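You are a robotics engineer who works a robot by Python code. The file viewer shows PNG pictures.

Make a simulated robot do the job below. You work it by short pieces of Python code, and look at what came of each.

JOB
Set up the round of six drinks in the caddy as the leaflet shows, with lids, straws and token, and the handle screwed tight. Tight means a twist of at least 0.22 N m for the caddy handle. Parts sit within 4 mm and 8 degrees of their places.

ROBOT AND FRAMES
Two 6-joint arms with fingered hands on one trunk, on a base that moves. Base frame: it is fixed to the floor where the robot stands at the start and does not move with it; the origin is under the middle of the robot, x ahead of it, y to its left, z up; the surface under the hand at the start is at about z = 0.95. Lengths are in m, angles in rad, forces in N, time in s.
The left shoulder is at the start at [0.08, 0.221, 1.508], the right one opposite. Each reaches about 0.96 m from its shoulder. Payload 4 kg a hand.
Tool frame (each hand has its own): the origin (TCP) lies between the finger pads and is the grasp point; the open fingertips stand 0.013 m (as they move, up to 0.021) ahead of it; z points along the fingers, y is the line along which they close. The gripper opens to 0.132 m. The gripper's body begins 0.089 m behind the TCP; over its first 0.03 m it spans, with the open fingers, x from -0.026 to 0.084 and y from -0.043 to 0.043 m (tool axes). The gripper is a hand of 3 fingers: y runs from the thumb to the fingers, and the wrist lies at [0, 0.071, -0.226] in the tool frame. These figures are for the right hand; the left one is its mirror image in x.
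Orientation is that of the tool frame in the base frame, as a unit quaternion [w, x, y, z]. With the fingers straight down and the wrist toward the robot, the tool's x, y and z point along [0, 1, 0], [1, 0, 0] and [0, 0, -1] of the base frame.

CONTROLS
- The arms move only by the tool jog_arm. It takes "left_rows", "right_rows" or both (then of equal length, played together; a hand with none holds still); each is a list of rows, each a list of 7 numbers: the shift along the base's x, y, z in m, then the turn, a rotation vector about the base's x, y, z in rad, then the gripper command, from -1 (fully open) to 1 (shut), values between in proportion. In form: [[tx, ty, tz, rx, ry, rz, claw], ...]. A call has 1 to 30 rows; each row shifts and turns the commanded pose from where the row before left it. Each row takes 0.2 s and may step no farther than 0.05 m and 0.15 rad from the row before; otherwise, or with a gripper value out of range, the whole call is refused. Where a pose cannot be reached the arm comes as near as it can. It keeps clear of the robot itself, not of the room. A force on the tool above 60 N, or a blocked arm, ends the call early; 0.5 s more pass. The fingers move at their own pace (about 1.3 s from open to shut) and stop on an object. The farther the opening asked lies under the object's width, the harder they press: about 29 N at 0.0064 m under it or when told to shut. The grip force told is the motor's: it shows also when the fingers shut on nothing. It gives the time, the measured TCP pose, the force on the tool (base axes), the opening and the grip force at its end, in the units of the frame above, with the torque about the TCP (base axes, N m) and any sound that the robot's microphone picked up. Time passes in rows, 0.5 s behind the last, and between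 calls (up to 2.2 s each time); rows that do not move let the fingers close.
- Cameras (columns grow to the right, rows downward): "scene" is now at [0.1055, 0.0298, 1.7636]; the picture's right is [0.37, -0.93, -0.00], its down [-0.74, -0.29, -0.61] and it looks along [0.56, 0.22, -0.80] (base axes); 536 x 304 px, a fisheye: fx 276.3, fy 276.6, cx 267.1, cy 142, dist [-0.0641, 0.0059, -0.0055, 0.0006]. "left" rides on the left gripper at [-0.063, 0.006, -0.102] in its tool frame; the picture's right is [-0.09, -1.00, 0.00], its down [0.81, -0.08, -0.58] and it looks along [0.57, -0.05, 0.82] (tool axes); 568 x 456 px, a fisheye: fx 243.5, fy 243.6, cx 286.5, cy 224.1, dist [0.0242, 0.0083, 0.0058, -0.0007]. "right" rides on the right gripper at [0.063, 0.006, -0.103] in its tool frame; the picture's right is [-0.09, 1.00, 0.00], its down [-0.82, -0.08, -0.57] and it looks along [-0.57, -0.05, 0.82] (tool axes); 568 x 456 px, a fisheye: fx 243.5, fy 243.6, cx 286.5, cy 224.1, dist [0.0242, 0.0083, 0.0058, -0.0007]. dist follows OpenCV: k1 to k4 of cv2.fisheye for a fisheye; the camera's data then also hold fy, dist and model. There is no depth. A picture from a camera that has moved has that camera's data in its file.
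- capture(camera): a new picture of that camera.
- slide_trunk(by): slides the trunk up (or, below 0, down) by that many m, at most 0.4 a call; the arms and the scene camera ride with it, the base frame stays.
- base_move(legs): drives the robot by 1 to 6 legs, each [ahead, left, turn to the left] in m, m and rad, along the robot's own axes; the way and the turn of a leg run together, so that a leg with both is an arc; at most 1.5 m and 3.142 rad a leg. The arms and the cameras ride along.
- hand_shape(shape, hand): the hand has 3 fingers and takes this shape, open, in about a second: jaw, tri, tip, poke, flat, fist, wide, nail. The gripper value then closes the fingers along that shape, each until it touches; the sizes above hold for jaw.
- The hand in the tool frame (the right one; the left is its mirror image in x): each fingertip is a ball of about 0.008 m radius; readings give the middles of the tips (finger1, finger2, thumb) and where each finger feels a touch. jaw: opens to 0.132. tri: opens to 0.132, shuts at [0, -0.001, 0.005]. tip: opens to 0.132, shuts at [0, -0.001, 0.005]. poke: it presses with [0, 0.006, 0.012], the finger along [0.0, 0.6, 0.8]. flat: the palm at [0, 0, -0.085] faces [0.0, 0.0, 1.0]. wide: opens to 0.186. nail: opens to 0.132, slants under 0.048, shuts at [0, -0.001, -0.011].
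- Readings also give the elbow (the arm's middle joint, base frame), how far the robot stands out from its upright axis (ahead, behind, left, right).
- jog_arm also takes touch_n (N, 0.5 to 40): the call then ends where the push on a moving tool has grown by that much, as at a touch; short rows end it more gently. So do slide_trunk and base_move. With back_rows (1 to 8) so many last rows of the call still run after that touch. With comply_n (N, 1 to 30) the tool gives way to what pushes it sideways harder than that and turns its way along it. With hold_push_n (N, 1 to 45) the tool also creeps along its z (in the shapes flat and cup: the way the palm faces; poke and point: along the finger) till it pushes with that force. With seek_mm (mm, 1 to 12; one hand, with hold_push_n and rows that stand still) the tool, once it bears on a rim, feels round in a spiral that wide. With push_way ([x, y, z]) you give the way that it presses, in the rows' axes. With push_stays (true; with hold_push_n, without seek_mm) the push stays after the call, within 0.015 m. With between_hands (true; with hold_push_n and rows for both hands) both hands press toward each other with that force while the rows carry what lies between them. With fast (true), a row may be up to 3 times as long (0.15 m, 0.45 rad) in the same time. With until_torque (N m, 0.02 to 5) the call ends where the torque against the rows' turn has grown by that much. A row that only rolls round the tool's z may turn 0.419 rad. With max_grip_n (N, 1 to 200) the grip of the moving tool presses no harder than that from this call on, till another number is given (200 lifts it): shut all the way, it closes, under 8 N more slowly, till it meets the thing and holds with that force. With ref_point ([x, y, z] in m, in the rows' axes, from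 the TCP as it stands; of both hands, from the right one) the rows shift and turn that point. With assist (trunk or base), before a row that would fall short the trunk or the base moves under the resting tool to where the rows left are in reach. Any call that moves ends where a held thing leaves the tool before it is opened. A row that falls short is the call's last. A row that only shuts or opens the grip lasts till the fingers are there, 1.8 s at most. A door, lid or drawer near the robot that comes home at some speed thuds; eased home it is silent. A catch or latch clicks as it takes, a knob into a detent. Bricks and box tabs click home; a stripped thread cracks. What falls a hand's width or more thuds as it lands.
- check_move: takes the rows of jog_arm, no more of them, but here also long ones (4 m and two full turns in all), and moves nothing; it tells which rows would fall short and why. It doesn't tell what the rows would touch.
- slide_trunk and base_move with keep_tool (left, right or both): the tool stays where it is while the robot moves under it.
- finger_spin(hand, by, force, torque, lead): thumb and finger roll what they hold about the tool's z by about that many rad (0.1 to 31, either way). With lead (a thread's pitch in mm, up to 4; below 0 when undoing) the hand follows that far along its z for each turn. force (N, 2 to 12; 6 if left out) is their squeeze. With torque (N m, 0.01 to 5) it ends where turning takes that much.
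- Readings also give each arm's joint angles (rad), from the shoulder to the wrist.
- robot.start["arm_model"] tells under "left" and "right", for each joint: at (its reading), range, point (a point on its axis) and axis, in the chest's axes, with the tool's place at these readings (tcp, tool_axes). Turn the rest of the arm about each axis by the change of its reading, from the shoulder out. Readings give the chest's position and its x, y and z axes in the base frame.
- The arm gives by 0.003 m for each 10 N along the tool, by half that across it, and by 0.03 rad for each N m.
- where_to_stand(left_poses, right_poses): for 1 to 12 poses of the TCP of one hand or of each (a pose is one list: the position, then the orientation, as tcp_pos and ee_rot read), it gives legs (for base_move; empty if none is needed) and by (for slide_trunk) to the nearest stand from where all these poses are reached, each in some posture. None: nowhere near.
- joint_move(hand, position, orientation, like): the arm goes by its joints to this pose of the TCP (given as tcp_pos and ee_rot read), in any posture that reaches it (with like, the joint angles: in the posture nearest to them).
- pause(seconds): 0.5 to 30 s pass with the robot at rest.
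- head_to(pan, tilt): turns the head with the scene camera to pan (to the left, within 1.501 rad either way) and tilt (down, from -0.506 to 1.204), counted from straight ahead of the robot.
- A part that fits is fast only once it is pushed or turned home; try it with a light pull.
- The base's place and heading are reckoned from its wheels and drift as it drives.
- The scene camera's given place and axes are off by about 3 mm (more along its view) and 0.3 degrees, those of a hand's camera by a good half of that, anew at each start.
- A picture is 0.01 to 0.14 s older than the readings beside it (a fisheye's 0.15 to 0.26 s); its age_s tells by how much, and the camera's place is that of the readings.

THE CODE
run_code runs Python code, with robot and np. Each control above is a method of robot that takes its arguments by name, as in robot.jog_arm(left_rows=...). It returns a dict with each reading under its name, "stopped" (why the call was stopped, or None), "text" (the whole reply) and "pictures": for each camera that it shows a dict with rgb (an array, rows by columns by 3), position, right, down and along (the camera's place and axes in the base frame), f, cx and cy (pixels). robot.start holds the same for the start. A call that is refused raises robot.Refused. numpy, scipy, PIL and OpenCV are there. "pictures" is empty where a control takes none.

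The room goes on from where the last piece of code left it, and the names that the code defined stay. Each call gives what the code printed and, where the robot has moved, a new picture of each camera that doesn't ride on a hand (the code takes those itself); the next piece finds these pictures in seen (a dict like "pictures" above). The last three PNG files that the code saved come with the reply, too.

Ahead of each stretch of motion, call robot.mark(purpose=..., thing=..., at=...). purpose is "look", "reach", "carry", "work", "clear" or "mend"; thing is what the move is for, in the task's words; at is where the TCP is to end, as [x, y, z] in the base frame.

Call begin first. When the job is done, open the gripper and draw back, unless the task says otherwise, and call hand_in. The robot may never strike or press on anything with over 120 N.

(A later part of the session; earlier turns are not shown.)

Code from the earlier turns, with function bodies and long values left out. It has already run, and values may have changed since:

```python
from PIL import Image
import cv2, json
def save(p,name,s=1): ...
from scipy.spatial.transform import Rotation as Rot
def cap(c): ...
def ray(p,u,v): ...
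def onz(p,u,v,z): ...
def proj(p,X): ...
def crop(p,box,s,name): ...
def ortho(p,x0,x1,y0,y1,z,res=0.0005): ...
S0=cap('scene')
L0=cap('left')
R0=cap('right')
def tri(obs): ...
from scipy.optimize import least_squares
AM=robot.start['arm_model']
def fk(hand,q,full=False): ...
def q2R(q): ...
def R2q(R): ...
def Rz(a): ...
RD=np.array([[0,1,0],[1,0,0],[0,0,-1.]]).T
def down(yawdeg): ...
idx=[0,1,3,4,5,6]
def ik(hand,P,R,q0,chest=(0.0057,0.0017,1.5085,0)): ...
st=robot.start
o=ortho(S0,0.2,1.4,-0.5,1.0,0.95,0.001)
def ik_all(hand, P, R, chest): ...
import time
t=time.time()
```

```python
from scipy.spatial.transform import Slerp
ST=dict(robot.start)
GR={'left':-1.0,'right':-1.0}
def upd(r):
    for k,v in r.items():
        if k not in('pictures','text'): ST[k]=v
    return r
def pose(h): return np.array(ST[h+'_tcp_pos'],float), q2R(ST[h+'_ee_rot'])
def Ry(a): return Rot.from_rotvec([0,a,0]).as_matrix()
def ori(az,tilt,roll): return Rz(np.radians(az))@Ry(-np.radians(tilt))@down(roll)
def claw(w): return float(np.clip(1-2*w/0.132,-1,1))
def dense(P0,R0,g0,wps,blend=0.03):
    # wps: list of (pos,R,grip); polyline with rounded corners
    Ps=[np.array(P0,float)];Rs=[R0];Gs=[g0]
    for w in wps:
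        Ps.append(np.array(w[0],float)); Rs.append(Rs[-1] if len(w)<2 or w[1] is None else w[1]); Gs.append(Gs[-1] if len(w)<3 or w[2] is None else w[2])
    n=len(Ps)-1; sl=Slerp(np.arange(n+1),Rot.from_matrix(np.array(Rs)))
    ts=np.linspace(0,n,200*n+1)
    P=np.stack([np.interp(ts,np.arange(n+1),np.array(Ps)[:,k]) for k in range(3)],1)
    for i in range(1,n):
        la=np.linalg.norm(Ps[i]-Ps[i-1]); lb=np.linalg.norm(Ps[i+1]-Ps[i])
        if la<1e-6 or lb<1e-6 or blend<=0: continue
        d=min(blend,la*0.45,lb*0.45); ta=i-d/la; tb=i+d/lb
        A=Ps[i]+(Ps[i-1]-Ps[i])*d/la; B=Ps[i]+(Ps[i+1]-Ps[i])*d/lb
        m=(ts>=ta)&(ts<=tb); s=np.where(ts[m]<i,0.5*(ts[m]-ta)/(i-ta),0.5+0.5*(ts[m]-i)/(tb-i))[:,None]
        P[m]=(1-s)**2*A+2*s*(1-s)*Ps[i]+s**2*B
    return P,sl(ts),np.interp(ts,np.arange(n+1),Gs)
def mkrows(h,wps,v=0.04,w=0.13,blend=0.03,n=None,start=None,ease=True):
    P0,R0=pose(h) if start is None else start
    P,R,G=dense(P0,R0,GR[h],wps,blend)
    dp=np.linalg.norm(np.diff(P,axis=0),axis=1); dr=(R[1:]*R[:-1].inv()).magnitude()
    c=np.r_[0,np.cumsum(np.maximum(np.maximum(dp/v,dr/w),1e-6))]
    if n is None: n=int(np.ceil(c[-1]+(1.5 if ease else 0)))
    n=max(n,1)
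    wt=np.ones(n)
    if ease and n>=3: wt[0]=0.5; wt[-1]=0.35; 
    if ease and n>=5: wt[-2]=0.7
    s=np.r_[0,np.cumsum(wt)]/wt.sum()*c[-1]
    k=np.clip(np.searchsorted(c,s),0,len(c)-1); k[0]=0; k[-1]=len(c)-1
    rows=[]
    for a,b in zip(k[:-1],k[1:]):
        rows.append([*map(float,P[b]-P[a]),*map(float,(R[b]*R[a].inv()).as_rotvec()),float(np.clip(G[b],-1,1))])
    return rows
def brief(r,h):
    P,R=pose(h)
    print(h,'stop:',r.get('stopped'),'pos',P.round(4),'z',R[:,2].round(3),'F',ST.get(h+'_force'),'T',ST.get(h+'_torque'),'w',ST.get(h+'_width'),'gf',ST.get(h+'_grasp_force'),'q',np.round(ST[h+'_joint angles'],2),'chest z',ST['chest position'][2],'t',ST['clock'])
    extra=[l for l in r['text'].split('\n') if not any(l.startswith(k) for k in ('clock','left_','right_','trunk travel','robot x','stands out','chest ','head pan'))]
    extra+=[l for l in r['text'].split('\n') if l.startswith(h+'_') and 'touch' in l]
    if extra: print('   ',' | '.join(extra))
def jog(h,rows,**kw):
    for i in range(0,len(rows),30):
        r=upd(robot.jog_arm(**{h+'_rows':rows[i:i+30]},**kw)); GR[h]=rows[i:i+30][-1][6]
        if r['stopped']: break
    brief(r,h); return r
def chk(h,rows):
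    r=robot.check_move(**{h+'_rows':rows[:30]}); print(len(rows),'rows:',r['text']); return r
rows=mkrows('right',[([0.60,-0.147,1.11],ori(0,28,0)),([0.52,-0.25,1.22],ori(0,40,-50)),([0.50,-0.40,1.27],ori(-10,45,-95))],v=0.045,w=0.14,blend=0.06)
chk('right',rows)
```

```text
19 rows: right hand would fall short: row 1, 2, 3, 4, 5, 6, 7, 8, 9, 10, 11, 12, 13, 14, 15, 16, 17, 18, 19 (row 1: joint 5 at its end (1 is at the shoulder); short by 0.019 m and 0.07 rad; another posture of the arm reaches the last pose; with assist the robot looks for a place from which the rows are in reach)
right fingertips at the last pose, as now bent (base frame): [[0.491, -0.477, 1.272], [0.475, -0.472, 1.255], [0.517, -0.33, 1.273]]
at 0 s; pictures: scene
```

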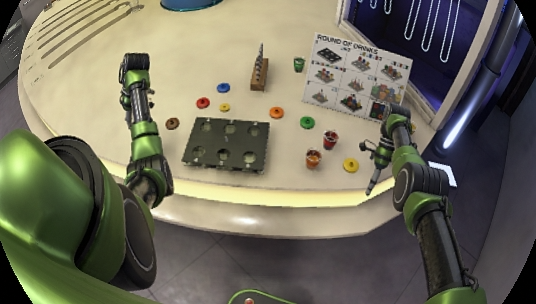

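```python
def chest_now():
    c=ST['chest position']; return (c[0],c[1],c[2],np.arctan2(ST['chest axes'][0][1],ST['chest axes'][0][0]))
def sim(h,rows,start=None,q0=None,chest=None,verbose=True,every=1):
    P,R=pose(h) if start is None else start; P=P.copy()
    q=np.array(ST[h+'_joint angles'] if q0 is None else q0); chest=chest_now() if chest is None else chest
    rg=np.array(AM[h]['range'])[idx]; worst=0; mm=9; ez=9; dq=0
    for i,r in enumerate(rows):
        P=P+r[:3]; R=Rot.from_rotvec(r[3:6]).as_matrix()@R
        qq=q.copy(); qq[3]=max(qq[3],0.4)
        q2,e=ik(h,P,R,qq,chest); dq=max(dq,np.abs(q2-q).max()); q=q2
        m=np.minimum(q[idx]-rg[:,0],rg[:,1]-q[idx]).min()
        el=Rz(chest[3])@fk(h,q,True)[2][3]+np.array(chest[:3])
        worst=max(worst,e); mm=min(mm,m); ez=min(ez,el[2])
        if verbose and (i%every==0 or i==len(rows)-1): print(i,P.round(3),q[idx].round(2),round(e,4),'elbow',el.round(2))
    print('worst err %.4f min margin %.2f min elbow z %.2f max dq %.2f'%(worst,mm,ez,dq))
    return (P,R),q
rows=mkrows('right',[([0.665,-0.147,1.07],ori(0,40,0)),([0.64,-0.22,1.18],ori(0,58,-45)),([0.56,-0.38,1.24],ori(-10,50,-110))],v=0.045,w=0.14,blend=0.06)
sim('right',rows); chk('right',rows)
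```

```text
0 [ 0.665 -0.147  0.994] [-0.12  0.97  0.37  0.07 -2.01  0.13] 0.0095 elbow [ 0.41 -0.18  1.33]
1 [ 0.665 -0.147  1.011] [-0.12  0.92  0.51  0.06 -2.01  0.14] 0.0323 elbow [ 0.4  -0.18  1.31]
2 [ 0.665 -0.147  1.027] [-0.13  0.54  1.24  0.05 -2.01  0.16] 0.0363 elbow [ 0.3  -0.19  1.21]
3 [ 0.665 -0.147  1.043] [-0.14  0.45  1.44  0.03 -2.01  0.15] 0.0251 elbow [ 0.28 -0.19  1.19]
4 [ 0.664 -0.15   1.059] [-0.14  0.39  1.57  0.01 -2.01  0.14] 0.0115 elbow [ 0.26 -0.2   1.18]
5 [ 0.662 -0.155  1.076] [-0.13  0.36  1.68  0.04 -2.01  0.17] 0.0016 elbow [ 0.25 -0.2   1.17]
6 [ 0.659 -0.163  1.094] [-0.09  0.33  1.76  0.13 -2.01  0.26] 0.0 elbow [ 0.24 -0.21  1.17]
7 [ 0.656 -0.175  1.112] [-0.04  0.3   1.83  0.23 -1.99  0.35] 0.0 elbow [ 0.23 -0.21  1.16]
8 [ 0.651 -0.187  1.13 ] [ 0.01  0.27  1.91  0.32 -1.95  0.43] 0.0 elbow [ 0.22 -0.22  1.16]
9 [ 0.647 -0.199  1.147] [ 0.05  0.24  1.97  0.4  -1.91  0.52] 0.0 elbow [ 0.21 -0.23  1.15]
10 [ 0.642 -0.212  1.161] [ 0.1   0.21  2.03  0.48 -1.86  0.6 ] 0.0 elbow [ 0.2  -0.23  1.15]
11 [ 0.635 -0.227  1.175] [ 0.14  0.18  2.08  0.56 -1.81  0.68] 0.0 elbow [ 0.19 -0.24  1.15]
12 [ 0.628 -0.242  1.185] [ 0.19  0.17  2.11  0.63 -1.79  0.79] 0.0 elbow [ 0.18 -0.24  1.15]
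13 [ 0.621 -0.258  1.194] [ 0.24  0.16  2.14  0.7  -1.77  0.89] 0.0 elbow [ 0.18 -0.24  1.14]
14 [ 0.612 -0.275  1.201] [ 0.29  0.15  2.17  0.76 -1.74  0.99] 0.0 elbow [ 0.17 -0.25  1.14]
15 [ 0.604 -0.293  1.207] [ 0.34  0.14  2.19  0.82 -1.71  1.09] 0.0 elbow [ 0.16 -0.25  1.14]
16 [ 0.595 -0.31   1.214] [ 0.39  0.13  2.22  0.87 -1.67  1.19] 0.0 elbow [ 0.16 -0.25  1.14]
17 [ 0.586 -0.327  1.22 ] [ 0.45  0.12  2.23  0.92 -1.64  1.3 ] 0.0 elbow [ 0.16 -0.26  1.14]
18 [ 0.578 -0.345  1.227] [ 0.5   0.11  2.25  0.96 -1.6   1.4 ] 0.0 elbow [ 0.15 -0.26  1.14]
19 [ 0.569 -0.362  1.233] [ 0.55  0.11  2.27  0.99 -1.56  1.51] 0.0 elbow [ 0.15 -0.26  1.14]
20 [ 0.563 -0.374  1.238] [ 0.58  0.11  2.28  1.01 -1.54  1.59] 0.0 elbow [ 0.15 -0.26  1.14]
21 [ 0.56 -0.38  1.24] [ 0.6   0.12  2.28  1.01 -1.53  1.62] 0.0 elbow [ 0.15 -0.27  1.14]
worst err 0.0363 min margin 0.00 min elbow z 1.14 max dq 0.72
22 rows: right hand would fall short: row 1, 2, 3, 4, 5, 6, 7, 8, 9, 10, 11, 12, 13, 14, 15, 16, 17, 18, 19, 20, 21 (row 1: joint 5 at its end (1 is at the shoulder); short by 0.009 m and 0.07 rad; another posture of the arm reaches the last pose; with assist the robot looks for a place from which the rows are in reach)
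right fingertips at the last pose, as now bent (base frame): [[0.539, -0.453, 1.228], [0.526, -0.443, 1.21], [0.589, -0.316, 1.259]]
at 0 s; pictures: scene
```

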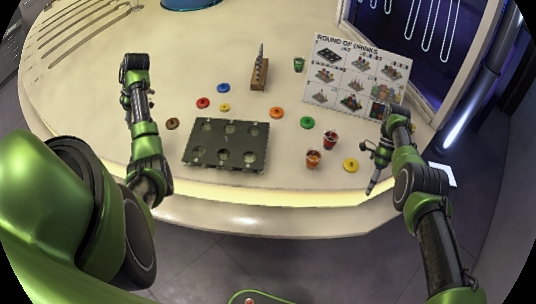

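```python
ZT=0.95
OBS={'handle':(0.765,-0.21,0.045,1.20),'blue':(0.85,-0.25,0.035,1.04),'yellow':(0.95,-0.29,0.035,1.04),'red':(0.75,0.037,0.035,1.04),'orange':(0.645,0.075,0.035,1.04),'green':(1.145,0.28,0.035,1.04),'cola':(0.474,0.633,0.035,1.04)}
def handsph(h,g):
    w=0.132*(1-g)/2; yt=w/2+0.008; s=[]
    for x in (0.012,-0.012):
        for t in np.linspace(0,1,6): s.append([x,yt*(1-t)+0.034*t+0.012*np.sin(np.pi*t),0.005*(1-t)-0.089*t,0.009+0.005*t])
    for t in np.linspace(0,1,6): s.append([0,-(yt*(1-t)+0.034*t+0.012*np.sin(np.pi*t)),0.005*(1-t)-0.089*t,0.009+0.005*t])
    for y in(-0.018,0.018): s.append([0,y,-0.115,0.03])
    s+= [[0.066,0.006,-0.108,0.02],[0.045,0.006,-0.125,0.015],[0,0.012,-0.15,0.04],[0,0.04,-0.19,0.042],[0,0.071,-0.226,0.05]]
    s=np.array(s)
    if h=='left': s[:,0]*=-1
    return s
def clearance(h,P,R,g,q=None,chest=None,skip=()):
    s=handsph(h,g); C=s[:,:3]@R.T+P; r=s[:,3]
    if q is not None:
        pts=fk(h,q,True)[2]@Rz(chest[3]).T+np.array(chest[:3])
        A=np.array([pts[3]*(1-t)+pts[5]*t for t in np.linspace(0,1,7)]); C=np.r_[C,A]; r=np.r_[r,[0.07,0.065,0.055,0.045,0.045,0.045,0.055]]
    out={'table':(C[:,2]-r).min()-ZT}
    for n,o in OBS.items():
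        if n in skip: continue
        dh=np.hypot(C[:,0]-o[0],C[:,1]-o[1])-o[2]; dz=C[:,2]-o[3]
        d=np.where((dh>0)&(dz>0),np.hypot(dh,dz),np.maximum(dh,dz))-r
        out[n]=d.min()
    return out
def sim(h,rows,start=None,q0=None,chest=None,verbose=False,every=1,skip=()):
    P,R=pose(h) if start is None else start; P=P.copy()
    q=np.array(ST[h+'_joint angles'] if q0 is None else q0); chest=chest_now() if chest is None else chest
    rg=np.array(AM[h]['range'])[idx]; worst=0; mm=9; ez=9; dq=0; cl={}
    for i,r in enumerate(rows):
        P=P+r[:3]; R=Rot.from_rotvec(r[3:6]).as_matrix()@R
        qq=q.copy(); qq[3]=max(qq[3],0.4)
        q2,e=ik(h,P,R,qq,chest); dq=max(dq,np.abs(q2-q).max()); q=q2
        m=np.minimum(q[idx]-rg[:,0],rg[:,1]-q[idx]).min()
        el=Rz(chest[3])@fk(h,q,True)[2][3]+np.array(chest[:3])
        worst=max(worst,e); mm=min(mm,m); ez=min(ez,el[2])
        for n,d in clearance(h,P,R,r[6],q,chest,skip).items():
            if n not in cl or d<cl[n][0]: cl[n]=(round(float(d),3),i)
        if verbose and (i%every==0 or i==len(rows)-1): print(i,P.round(3),R[:,2].round(2),q[idx].round(2),round(e,4),'elbow',el.round(2))
    print(len(rows),'rows; worst err %.4f min margin %.2f min elbow z %.2f max dq %.2f'%(worst,mm,ez,dq),'q end',q[idx].round(2),{k:v for k,v in cl.items() if v[0]<0.04})
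    return (P,R),q
def fkw(h,q,chest=None):
    chest=chest_now() if chest is None else chest
    p,r=fk(h,q); C=Rz(chest[3]); return C@p+np.array(chest[:3]),C@r
def jwps(h,qs,n=6,g=None):
    q0=np.array(ST[h+'_joint angles']); out=[]; dP=pose(h)[0]-fkw(h,q0)[0]
    from scipy.interpolate import PchipInterpolator
    Q=PchipInterpolator(np.arange(len(qs)+1),np.array([q0]+[np.array(q) for q in qs]))
    for t in np.linspace(0,len(qs),n*len(qs)+1)[1:]:
        P,R=fkw(h,Q(t)); out.append((P+dP,R,g))
    return out
wp=jwps('right',[[-0.13,0.88,0,0.85,0.08,-1.92,0.12],[-0.05,0.55,0,1.7,0.35,-1.85,0.6],[0.55,0.25,0,2.1,0.95,-1.55,1.62]])
rows=mkrows('right',wp,v=0.045,w=0.14,blend=0.0)
sim('right',rows,verbose=True); chk('right',rows)
```

```text
0 [ 0.683 -0.141  0.996] [ 0.06  0.01 -1.  ] [-0.12  1.06  0.21  0.08 -1.91  0.11] 0.0002 elbow [ 0.42 -0.18  1.36]
1 [ 0.718 -0.131  1.018] [ 0.19  0.02 -0.98] [-0.13  0.98  0.46  0.08 -1.94  0.12] 0.0 elbow [ 0.41 -0.18  1.33]
2 [ 0.748 -0.125  1.042] [ 0.32  0.04 -0.95] [-0.13  0.94  0.61  0.08 -1.93  0.12] 0.0 elbow [ 0.4  -0.18  1.32]
3 [ 0.773 -0.121  1.071] [ 0.44  0.06 -0.9 ] [-0.13  0.9   0.78  0.08 -1.91  0.12] 0.0 elbow [ 0.4  -0.18  1.31]
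4 [ 0.791 -0.119  1.104] [ 0.55  0.07 -0.83] [-0.13  0.85  0.94  0.09 -1.89  0.14] 0.0 elbow [ 0.39 -0.18  1.29]
5 [ 0.798 -0.122  1.134] [ 0.65  0.07 -0.76] [-0.12  0.79  1.11  0.12 -1.88  0.2 ] 0.0 elbow [ 0.37 -0.19  1.27]
6 [ 0.796 -0.127  1.162] [ 0.72  0.06 -0.69] [-0.11  0.73  1.27  0.17 -1.88  0.28] 0.0 elbow [ 0.36 -0.19  1.26]
7 [ 0.788 -0.134  1.185] [ 0.77  0.05 -0.63] [-0.1   0.67  1.42  0.22 -1.87  0.37] 0.0 elbow [ 0.34 -0.2   1.24]
8 [ 0.774 -0.143  1.204] [ 0.81  0.03 -0.58] [-0.08  0.61  1.56  0.28 -1.86  0.47] 0.0 elbow [ 0.33 -0.2   1.22]
9 [ 0.757 -0.154  1.216] [ 0.83  0.01 -0.55] [-0.06  0.55  1.68  0.34 -1.84  0.58] 0.0 elbow [ 0.31 -0.21  1.21]
10 [ 0.742 -0.171  1.221] [ 0.84 -0.02 -0.54] [-0.02  0.5   1.76  0.4  -1.82  0.69] 0.0 elbow [ 0.3  -0.22  1.2 ]
11 [ 0.73  -0.193  1.225] [ 0.84 -0.05 -0.54] [ 0.02  0.47  1.82  0.46 -1.79  0.79] 0.0 elbow [ 0.28 -0.23  1.19]
12 [ 0.719 -0.218  1.227] [ 0.83 -0.08 -0.55] [ 0.07  0.43  1.88  0.52 -1.77  0.89] 0.0 elbow [ 0.27 -0.23  1.18]
13 [ 0.707 -0.244  1.229] [ 0.82 -0.11 -0.56] [ 0.13  0.4   1.92  0.57 -1.74  0.98] 0.0 elbow [ 0.26 -0.24  1.18]
14 [ 0.695 -0.269  1.23 ] [ 0.81 -0.14 -0.57] [ 0.19  0.38  1.96  0.63 -1.71  1.07] 0.0 elbow [ 0.25 -0.25  1.17]
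15 [ 0.682 -0.294  1.23 ] [ 0.79 -0.16 -0.59] [ 0.24  0.35  1.99  0.68 -1.68  1.16] 0.0 elbow [ 0.24 -0.26  1.17]
16 [ 0.669 -0.318  1.229] [ 0.78 -0.17 -0.61] [ 0.3   0.33  2.02  0.73 -1.65  1.25] 0.0 elbow [ 0.23 -0.27  1.17]
17 [ 0.654 -0.339  1.228] [ 0.76 -0.17 -0.63] [ 0.36  0.3   2.04  0.79 -1.63  1.34] 0.0 elbow [ 0.22 -0.27  1.16]
18 [ 0.64  -0.36   1.226] [ 0.74 -0.17 -0.65] [ 0.42  0.28  2.06  0.84 -1.6   1.43] 0.0 elbow [ 0.21 -0.28  1.16]
19 [ 0.625 -0.377  1.224] [ 0.72 -0.15 -0.68] [ 0.48  0.26  2.08  0.89 -1.57  1.52] 0.0 elbow [ 0.2  -0.28  1.16]
20 [ 0.614 -0.39   1.223] [ 0.71 -0.14 -0.69] [ 0.52  0.25  2.09  0.93 -1.55  1.58] 0.0 elbow [ 0.19 -0.29  1.15]
21 [ 0.609 -0.396  1.222] [ 0.7  -0.14 -0.7 ] [ 0.55  0.24  2.09  0.95 -1.54  1.61] 0.0 elbow [ 0.19 -0.29  1.15]
22 rows; worst err 0.0002 min margin 0.06 min elbow z 1.15 max dq 0.25 q end [ 0.55  0.24  2.09  0.95 -1.54  1.61] {'table': (0.027, 0), 'handle': (-0.017, 0)}
22 rows: every row is in reach
right fingertips at the last pose, as now bent (base frame): [[0.588, -0.47, 1.213], [0.574, -0.46, 1.196], [0.638, -0.331, 1.237]]
at 0 s; pictures: scene
```

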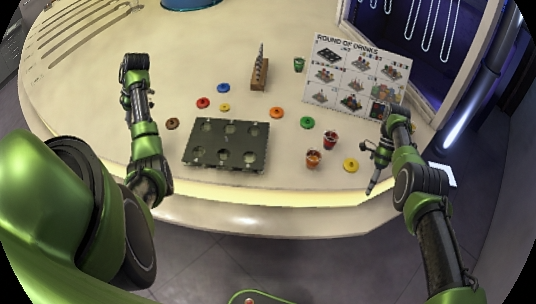

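```python
wp=jwps('right',[[-0.16,0.88,0,0.85,0.08,-1.92,0.14],[-0.20,0.62,0,1.52,0.12,-1.88,0.35]])
rows=mkrows('right',wp,v=0.04,w=0.13,blend=0.0)
(Pe,Re),_=sim('right',rows,verbose=True); r=chk('right',rows)
if 'every row' in r['text']:
    robot.mark(purpose='look',thing='leaflet',at=Pe.tolist())
    jog('right',rows)
    R1=cap('right'); S1=cap('scene'); save(R1,'a.png',2); save(S1,'b.png',3)
```

```text
0 [ 0.68  -0.142  0.994] [ 0.05  0.01 -1.  ] [-0.12  1.06  0.21  0.08 -1.91  0.11] 0.0004 elbow [ 0.42 -0.18  1.36]
1 [ 0.709 -0.132  1.012] [ 0.16  0.02 -0.99] [-0.13  0.99  0.42  0.08 -1.94  0.12] 0.0 elbow [ 0.41 -0.18  1.34]
2 [ 0.736 -0.121  1.032] [ 0.27  0.03 -0.96] [-0.14  0.96  0.55  0.08 -1.93  0.13] 0.0 elbow [ 0.41 -0.18  1.33]
3 [ 0.759 -0.111  1.056] [ 0.38  0.05 -0.92] [-0.15  0.92  0.69  0.08 -1.92  0.13] 0.0 elbow [ 0.4  -0.17  1.31]
4 [ 0.777 -0.101  1.082] [ 0.48  0.06 -0.87] [-0.16  0.88  0.83  0.08 -1.9   0.14] 0.0 elbow [ 0.39 -0.17  1.3 ]
5 [ 0.788 -0.093  1.11 ] [ 0.58  0.07 -0.81] [-0.17  0.83  0.99  0.08 -1.89  0.17] 0.0 elbow [ 0.38 -0.17  1.29]
6 [ 0.791 -0.087  1.136] [ 0.66  0.07 -0.75] [-0.18  0.77  1.15  0.09 -1.88  0.21] 0.0 elbow [ 0.37 -0.17  1.27]
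7 [ 0.783 -0.084  1.16 ] [ 0.74  0.06 -0.67] [-0.19  0.7   1.32  0.1  -1.87  0.28] 0.0 elbow [ 0.35 -0.17  1.25]
8 [ 0.773 -0.084  1.177] [ 0.78  0.06 -0.62] [-0.2   0.65  1.45  0.11 -1.87  0.32] 0.0 elbow [ 0.33 -0.17  1.23]
9 [ 0.766 -0.084  1.185] [ 0.8   0.05 -0.6 ] [-0.2   0.62  1.51  0.12 -1.87  0.35] 0.0 elbow [ 0.32 -0.17  1.23]
10 rows; worst err 0.0004 min margin 0.06 min elbow z 1.23 max dq 0.21 q end [-0.2   0.62  1.51  0.12 -1.87  0.35] {'table': (0.026, 0), 'handle': (-0.019, 0)}
10 rows: every row is in reach
right fingertips at the last pose, as now bent (base frame): [[0.812, -0.088, 1.244], [0.81, -0.111, 1.239], [0.722, -0.071, 1.126]]
right stop: None pos [ 0.7635 -0.0847  1.1875] z [ 0.8    0.054 -0.598] F [0.3, -0.1, 0.9] T [0.02, 0.0, 0.0] w 0.1318 gf 0.0 q [-0.2   0.61  0.    1.55  0.12 -1.89  0.35] chest z 1.5085 t 3.2
    right joints allow a turn about the tool's z of: [2.618, -3.316]
at 3 s; pictures: scene, a.png, b.png
```

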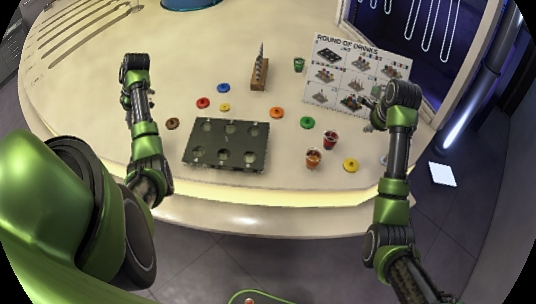

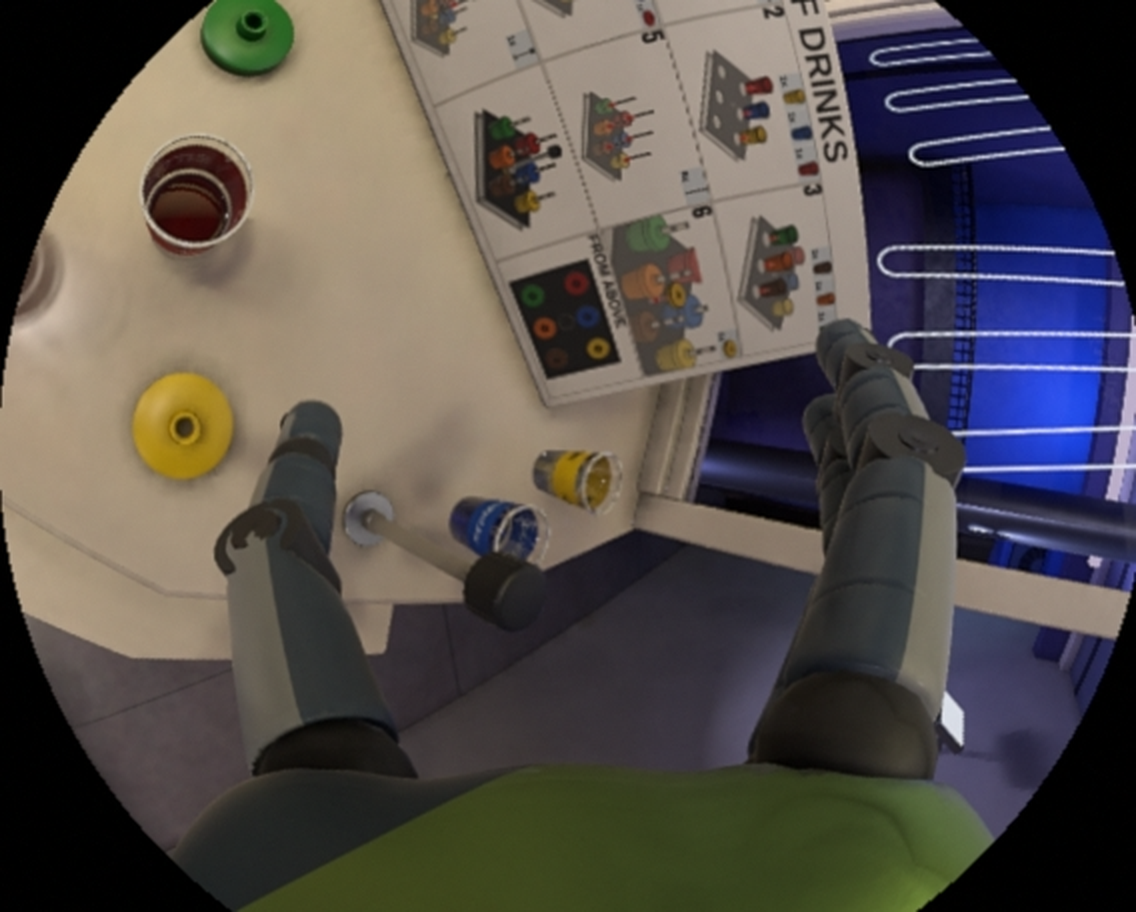

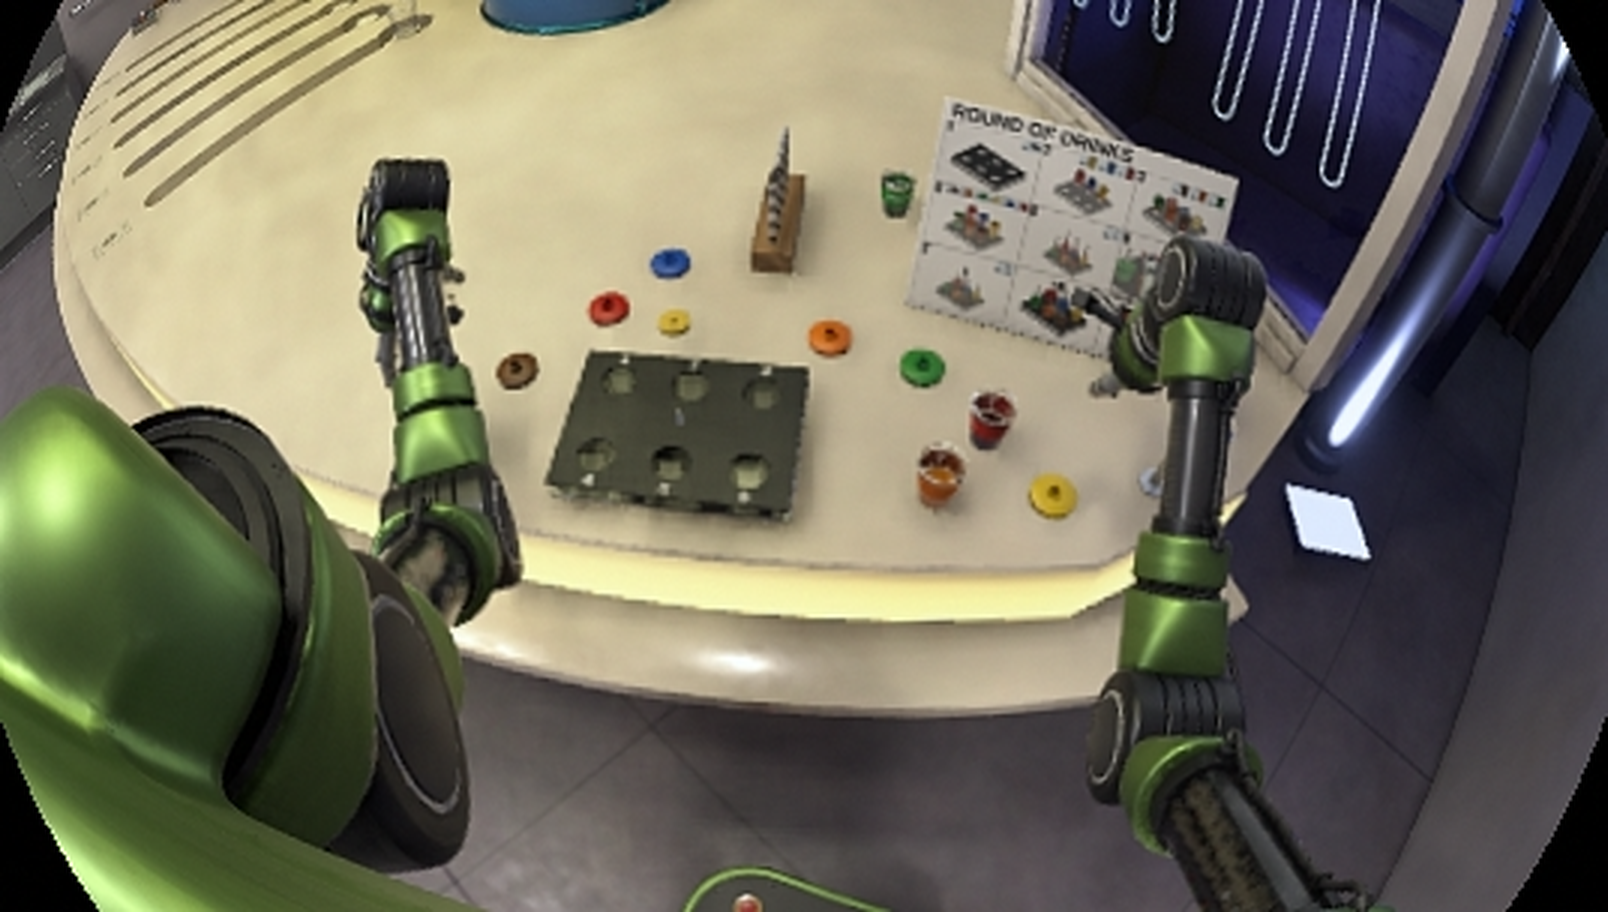

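```python
print('ledge A',tri([(R0,191,195),(R1,67,328),(S1,367,234)]))
print('ledge B',tri([(R0,335,285),(R1,192,327),(S1,416,202)]))
print('top corner',tri([(R0,222,179),(R1,83,297),(S1,371,187)]))
print('yel lid',tri([(R0,334,38.5),(R1,92,214),(S1,351,164)]))
print('leaf BR',tri([(R0,553,233),(R1,274,202)]))
print('leaf TR',tri([(S0,412.5,59.5),(R1,434,164)]))
print('green lid',tri([(S1,307.3,120.7),(R1,127,11)]))
print('red rim',tri([(S1,330.7,135),(R1,98.5,97)]))
print('blue rim',tri([(R0,502,321),(R1,260,266)]))
print('yel rim',tri([(R0,550,314),(R1,300,241)]))
print('handle base',onz(R1,184,259,0.953))
def virt(p,look,up,f,w,h):
    z=np.array(look,float)-p['position']; z/=np.linalg.norm(z)
    x=np.cross(z,up); x/=np.linalg.norm(x); y=np.cross(z,x)
    U,V=np.meshgrid(np.arange(w)-w/2,np.arange(h)-h/2)
    X=p['position']+z+U[...,None]/f*x+V[...,None]/f*y
    uv=proj(p,X).astype(np.float32)
    return cv2.remap(p['rgb'],uv[...,0],uv[...,1],cv2.INTER_LANCZOS4)
Image.fromarray(virt(R1,[1.04,-0.05,1.07],[0,0,1],1400,1500,1300)).save('a.png')
Image.fromarray(virt(R1,[0.80,-0.22,1.04],[0,0,1],1200,1200,1000)).save('b.png')
```

```text
ledge A (array([ 0.5252, -0.2235,  0.7956]), [array([ 1. , -3.5]), array([-3. , -0.1]), array([ 2.2, -0.3])])
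ledge B (array([ 0.7215, -0.4102,  0.8148]), [array([-2.7, -1.1]), array([-1.5, -1.3]), array([ 1.5, -1.2])])
top corner (array([ 0.6273, -0.1471,  0.9534]), [array([1.8, 5.5]), array([1., 1.]), array([-1.5,  0.1])])
yel lid (array([ 0.6972, -0.0674,  0.9544]), [array([-0.6, -3. ]), array([-1.9, -4.1]), array([1.7, 0.5])])
leaf BR (array([ 0.9675, -0.2235,  0.9495]), [array([-0.1,  0.3]), array([-0.1, -0.2])])
leaf TR (array([ 1.1059, -0.2049,  1.212 ]), [array([-0.6, -0.6]), array([-0.7,  1.8])])
green lid (array([0.84  , 0.1488, 0.9482]), [array([0.1, 0.2]), array([ 0.3, -0.5])])
red rim (array([0.7555, 0.0372, 1.0022]), [array([1.1, 1. ]), array([ 0.1, -5.4])])
blue rim (array([ 0.8408, -0.2533,  1.0156]), [array([ 0.1, -0.1]), array([-0. ,  0.1])])
yel rim (array([ 0.9351, -0.2774,  1.0168]), [array([-0.2,  0.4]), array([-0.1, -0.2])])
handle base [ 0.7667 -0.1967  0.953 ]
at 3 s; pictures: a.png, b.png
```

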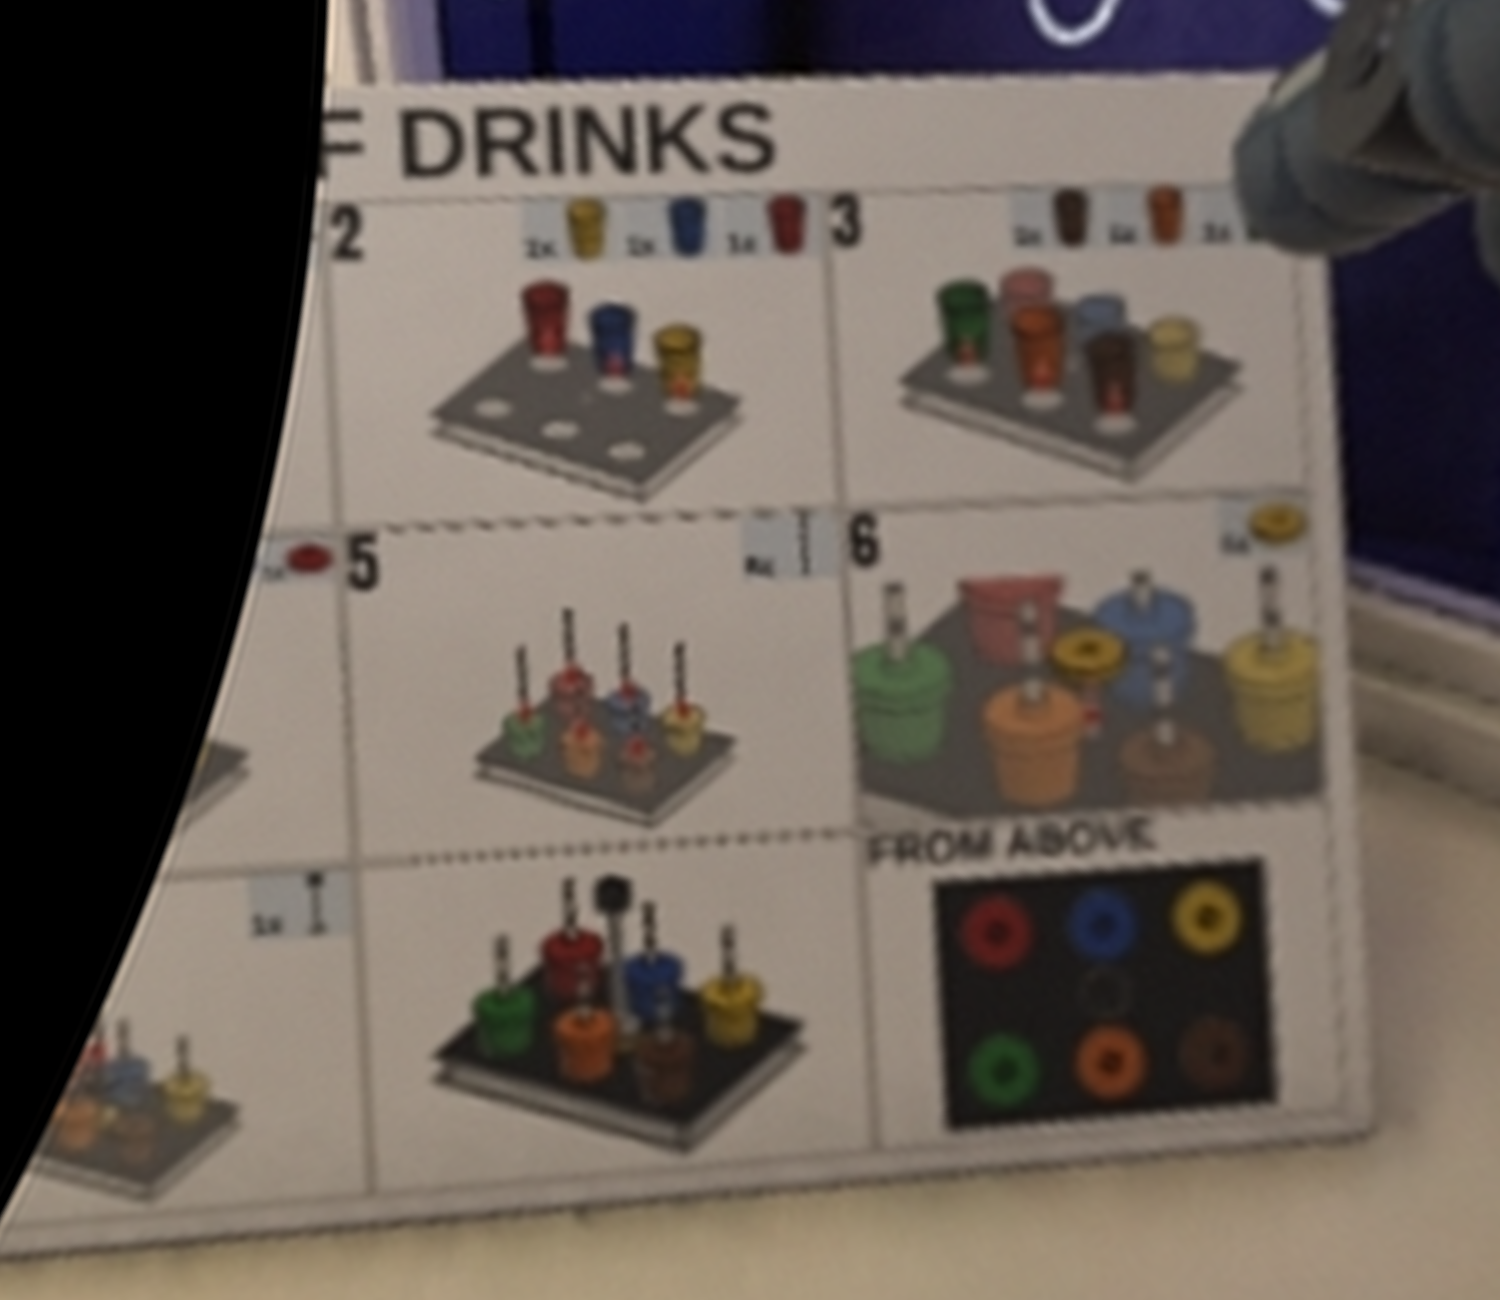

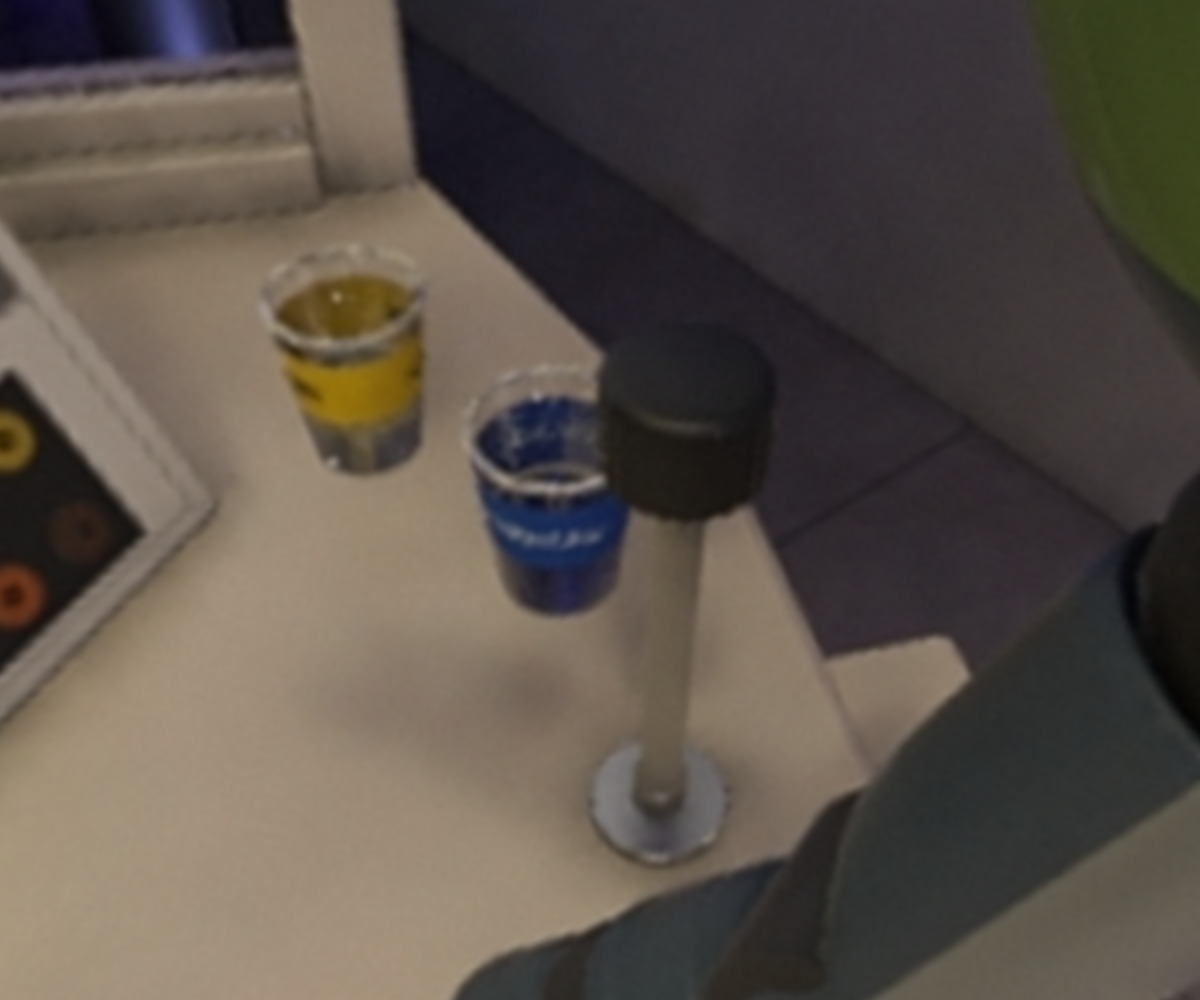

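```python
from scipy.ndimage import map_coordinates, gaussian_filter1d
from PIL import ImageDraw
def samp(p,X):
    uv=proj(p,X); im=p['rgb'].astype(np.float32)
    return np.stack([map_coordinates(im[...,k],[uv[...,1],uv[...,0]],order=3,mode='nearest') for k in range(3)],-1)
def circ(c,r,z,n=90,a0=0,a1=360):
    a=np.radians(np.linspace(a0,a1,n)); return np.stack([c[0]+r*np.cos(a),c[1]+r*np.sin(a),np.full(n,z)],1)
def fitcirc(p,c,r,z,win=0.003,mode='edge',arc=(0,360),fixr=False,it=3,ret=False):
    c=np.array(c[:2],float); r0=r
    for k in range(it):
        a=np.radians(np.linspace(arc[0],arc[1],90,endpoint=False)); w=win if k==0 else win*0.6
        rs=np.linspace(r-w,r+w,61)
        X=np.stack([c[0]+np.outer(np.cos(a),rs),c[1]+np.outer(np.sin(a),rs),np.full((len(a),61),z)],-1)
        I=samp(p,X)
        if mode=='edge': g=np.linalg.norm(np.gradient(gaussian_filter1d(I,2,axis=1),axis=1),axis=-1)
        elif mode=='chroma':
            J=I/(I.sum(-1,keepdims=True)+30); g=np.linalg.norm(np.gradient(gaussian_filter1d(J,2,axis=1),axis=1),axis=-1)
        elif mode=='bright': g=gaussian_filter1d(I.min(-1),2,axis=1); g=g-np.linspace(g[:,0],g[:,-1],61).T
        elif mode=='up': g=np.gradient(gaussian_filter1d(I.mean(-1),2,axis=1),axis=1)
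        elif mode=='down': g=-np.gradient(gaussian_filter1d(I.mean(-1),2,axis=1),axis=1)
        j=g[:,2:-2].argmax(1)+2; E=X[np.arange(len(a)),j,:2]
        f=lambda x: np.linalg.norm(E-x[:2],axis=1)-(r0 if fixr else x[2])
        s=least_squares(f,[*c,r],loss='cauchy',f_scale=0.0003); c=s.x[:2]; r=r0 if fixr else s.x[2]
    res=np.median(np.abs(f(s.x)))
    return (c,r,res,E) if ret else (c,r,res)
def oview(p,c,z,half=0.045,n=450,circles=(),pts=()):
    res=2*half/n
    xs=c[0]+half-res*(np.arange(n)+.5); ys=c[1]+half-res*(np.arange(n)+.5)
    X,Y=np.meshgrid(xs,ys,indexing='ij'); uv=proj(p,np.stack([X,Y,np.full_like(X,z)],-1)).astype(np.float32)
    im=Image.fromarray(cv2.remap(p['rgb'],uv[...,0],uv[...,1],cv2.INTER_CUBIC)); d=ImageDraw.Draw(im)
    def to(Q):
        Q=np.atleast_2d(Q); o=np.array(p['position']); Q=o+(Q-o)*((z-o[2])/(Q[:,2]-o[2]))[:,None]
        return np.stack([(c[1]+half-Q[:,1])/res-.5,(c[0]+half-Q[:,0])/res-.5],1)
    for cc in circles:
        for u,v in to(circ(cc[0],cc[1],cc[2],60)): d.ellipse([u-.6,v-.6,u+.6,v+.6],fill=(0,255,255))
    for Q in pts:
        u,v=to(np.array(Q,float))[0]; d.line([u-5,v,u+5,v],fill=(255,0,255)); d.line([u,v-5,u,v+5],fill=(255,0,255))
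    return im
def sheet(ims,name,cols=3):
    w=max(i.width for i in ims); h=max(i.height for i in ims); rows=(len(ims)+cols-1)//cols
    o=Image.new('RGB',(w*min(cols,len(ims)),h*rows))
    for k,i in enumerate(ims): o.paste(i,((k%cols)*w,(k//cols)*h))
    o.save(name)
X,e=tri([(R0,334,38.5),(R1,92,214)]); print(X,e)
for p in (R0,R1):
    c=onz(p,*( (334,38.5) if p is R0 else (92,214)),0.97); print(c)
sheet([oview(R0,(0.69,-0.067),0.96),oview(R1,(0.69,-0.067),0.96),oview(L0,(0.615,0.645),0.96),oview(R1,(0.83,0.147),0.96),oview(R1,(0.745,0.035),1.016),oview(L0,(0.474,0.633),1.016)],'a.png')
d=ray(R1,259,299); o=R1['position']; t=((np.array([0.7667,-0.1967])-o[:2])@d[:2])/(d[:2]@d[:2]); print('knob top',o+t*d)
```

```text
[ 0.696  -0.0708  0.9655] [array([1.3, 0.7]), array([-0.6, -0. ])]
[ 0.6945 -0.071   0.97  ]
[ 0.6964 -0.0706  0.97  ]
knob top [ 0.7662 -0.1969  1.1113]
at 3 s; pictures: a.png
```

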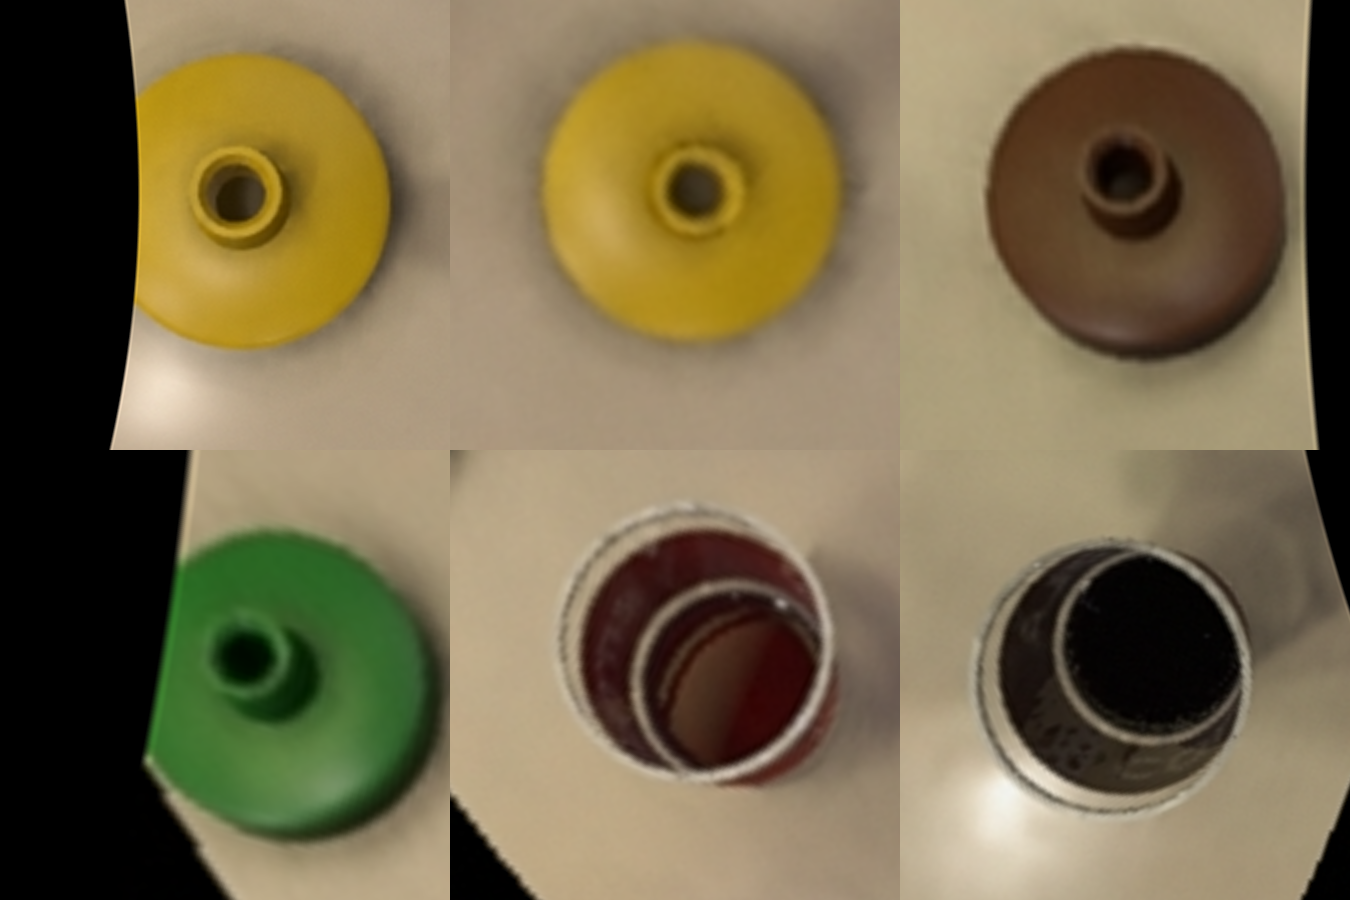

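```python
def cc(p,u,v,c,z,half=0.045,n=450): return (c[0]+half-2*half/n*v, c[1]+half-2*half/n*u)
def atz(p,c,r,z0,z):
    o=p['position']; s=(z-o[2])/(z0-o[2]); return o[:2]+(np.array(c)-o[:2])*s, r*s
a=fitcirc(R0,cc(R0,243,202,(0.69,-0.067),0.96),0.0295,0.96,mode='chroma',arc=(-170,20)); b=fitcirc(R1,cc(R1,243,192,(0.69,-0.067),0.96),0.03,0.96,mode='chroma'); print(a,b)
for z in (0.95,0.955,0.96,0.965): print(z,atz(R0,a[0],a[1],0.96,z),atz(R1,b[0],b[1],0.96,z))
a=fitcirc(R0,cc(R0,237,192,(0.69,-0.067),0.96),0.0085,0.96,win=0.0015,mode='bright'); b=fitcirc(R1,cc(R1,248,189,(0.69,-0.067),0.96),0.008,0.96,win=0.0015,mode='bright'); print(a,b)
for z in (0.965,0.97,0.975,0.98): print(z,atz(R0,a[0],a[1],0.96,z),atz(R1,b[0],b[1],0.96,z))
print('red rim',fitcirc(R1,cc(R1,246,192,(0.745,0.035),0),0.027,1.016,mode='bright'))
print('cola rim',fitcirc(L0,cc(R1,210,228,(0.474,0.633),0),0.027,1.016,mode='bright'))
sheet([oview(R0,(0.84,-0.253),1.016),oview(R1,(0.84,-0.253),1.016),oview(R1,(0.935,-0.277),1.016),oview(S1,(0.745,0.035),1.016),oview(S1,(0.645,0.075),1.016),oview(S1,(1.145,0.28),1.016)],'a.png')
oview(S1,(0.61,0.39),0.975,0.22,1100).save('b.png')
crop(S1,(240,35,280,100),14,'c.png')
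```

```text
(array([ 0.6947, -0.071 ]), np.float64(0.029338541802222864), np.float64(0.0001706089398608758)) (array([ 0.6968, -0.0702]), np.float64(0.030081908978993988), np.float64(0.000307394120774903))
0.95 (array([ 0.6964, -0.0699]), np.float64(0.03162703960270827)) (array([ 0.697 , -0.0715]), np.float64(0.031068201076665924))
0.955 (array([ 0.6956, -0.0705]), np.float64(0.030482790702465564)) (array([ 0.6969, -0.0709]), np.float64(0.030575055027829954))
0.96 (array([ 0.6947, -0.071 ]), np.float64(0.029338541802222864)) (array([ 0.6968, -0.0702]), np.float64(0.030081908978993988))
0.965 (array([ 0.6938, -0.0716]), np.float64(0.028194292901980163)) (array([ 0.6967, -0.0696]), np.float64(0.02958876293015802))
(array([ 0.6966, -0.0696]), np.float64(0.008315037798429552), np.float64(6.249315735051483e-05)) (array([ 0.697 , -0.0719]), np.float64(0.007918978365870983), np.float64(2.9305112983451023e-05))
0.965 (array([ 0.6957, -0.0702]), np.float64(0.007990738352312956)) (array([ 0.6969, -0.0713]), np.float64(0.007789159048397688))
0.97 (array([ 0.6947, -0.0709]), np.float64(0.007666438906196358)) (array([ 0.6968, -0.0706]), np.float64(0.007659339730924393))
0.975 (array([ 0.6938, -0.0715]), np.float64(0.00734213946007976)) (array([ 0.6967, -0.0699]), np.float64(0.0075295204134510985))
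0.98 (array([ 0.6928, -0.0722]), np.float64(0.007017840013963164)) (array([ 0.6966, -0.0693]), np.float64(0.007399701095977803))
red rim (array([0.7517, 0.0317]), np.float64(0.02716661765401597), np.float64(6.860922551970954e-05))
cola rim (array([0.4728, 0.6361]), np.float64(0.027374780936288763), np.float64(0.0001212373193324786))
at 3 s; pictures: a.png, b.png, c.png
```

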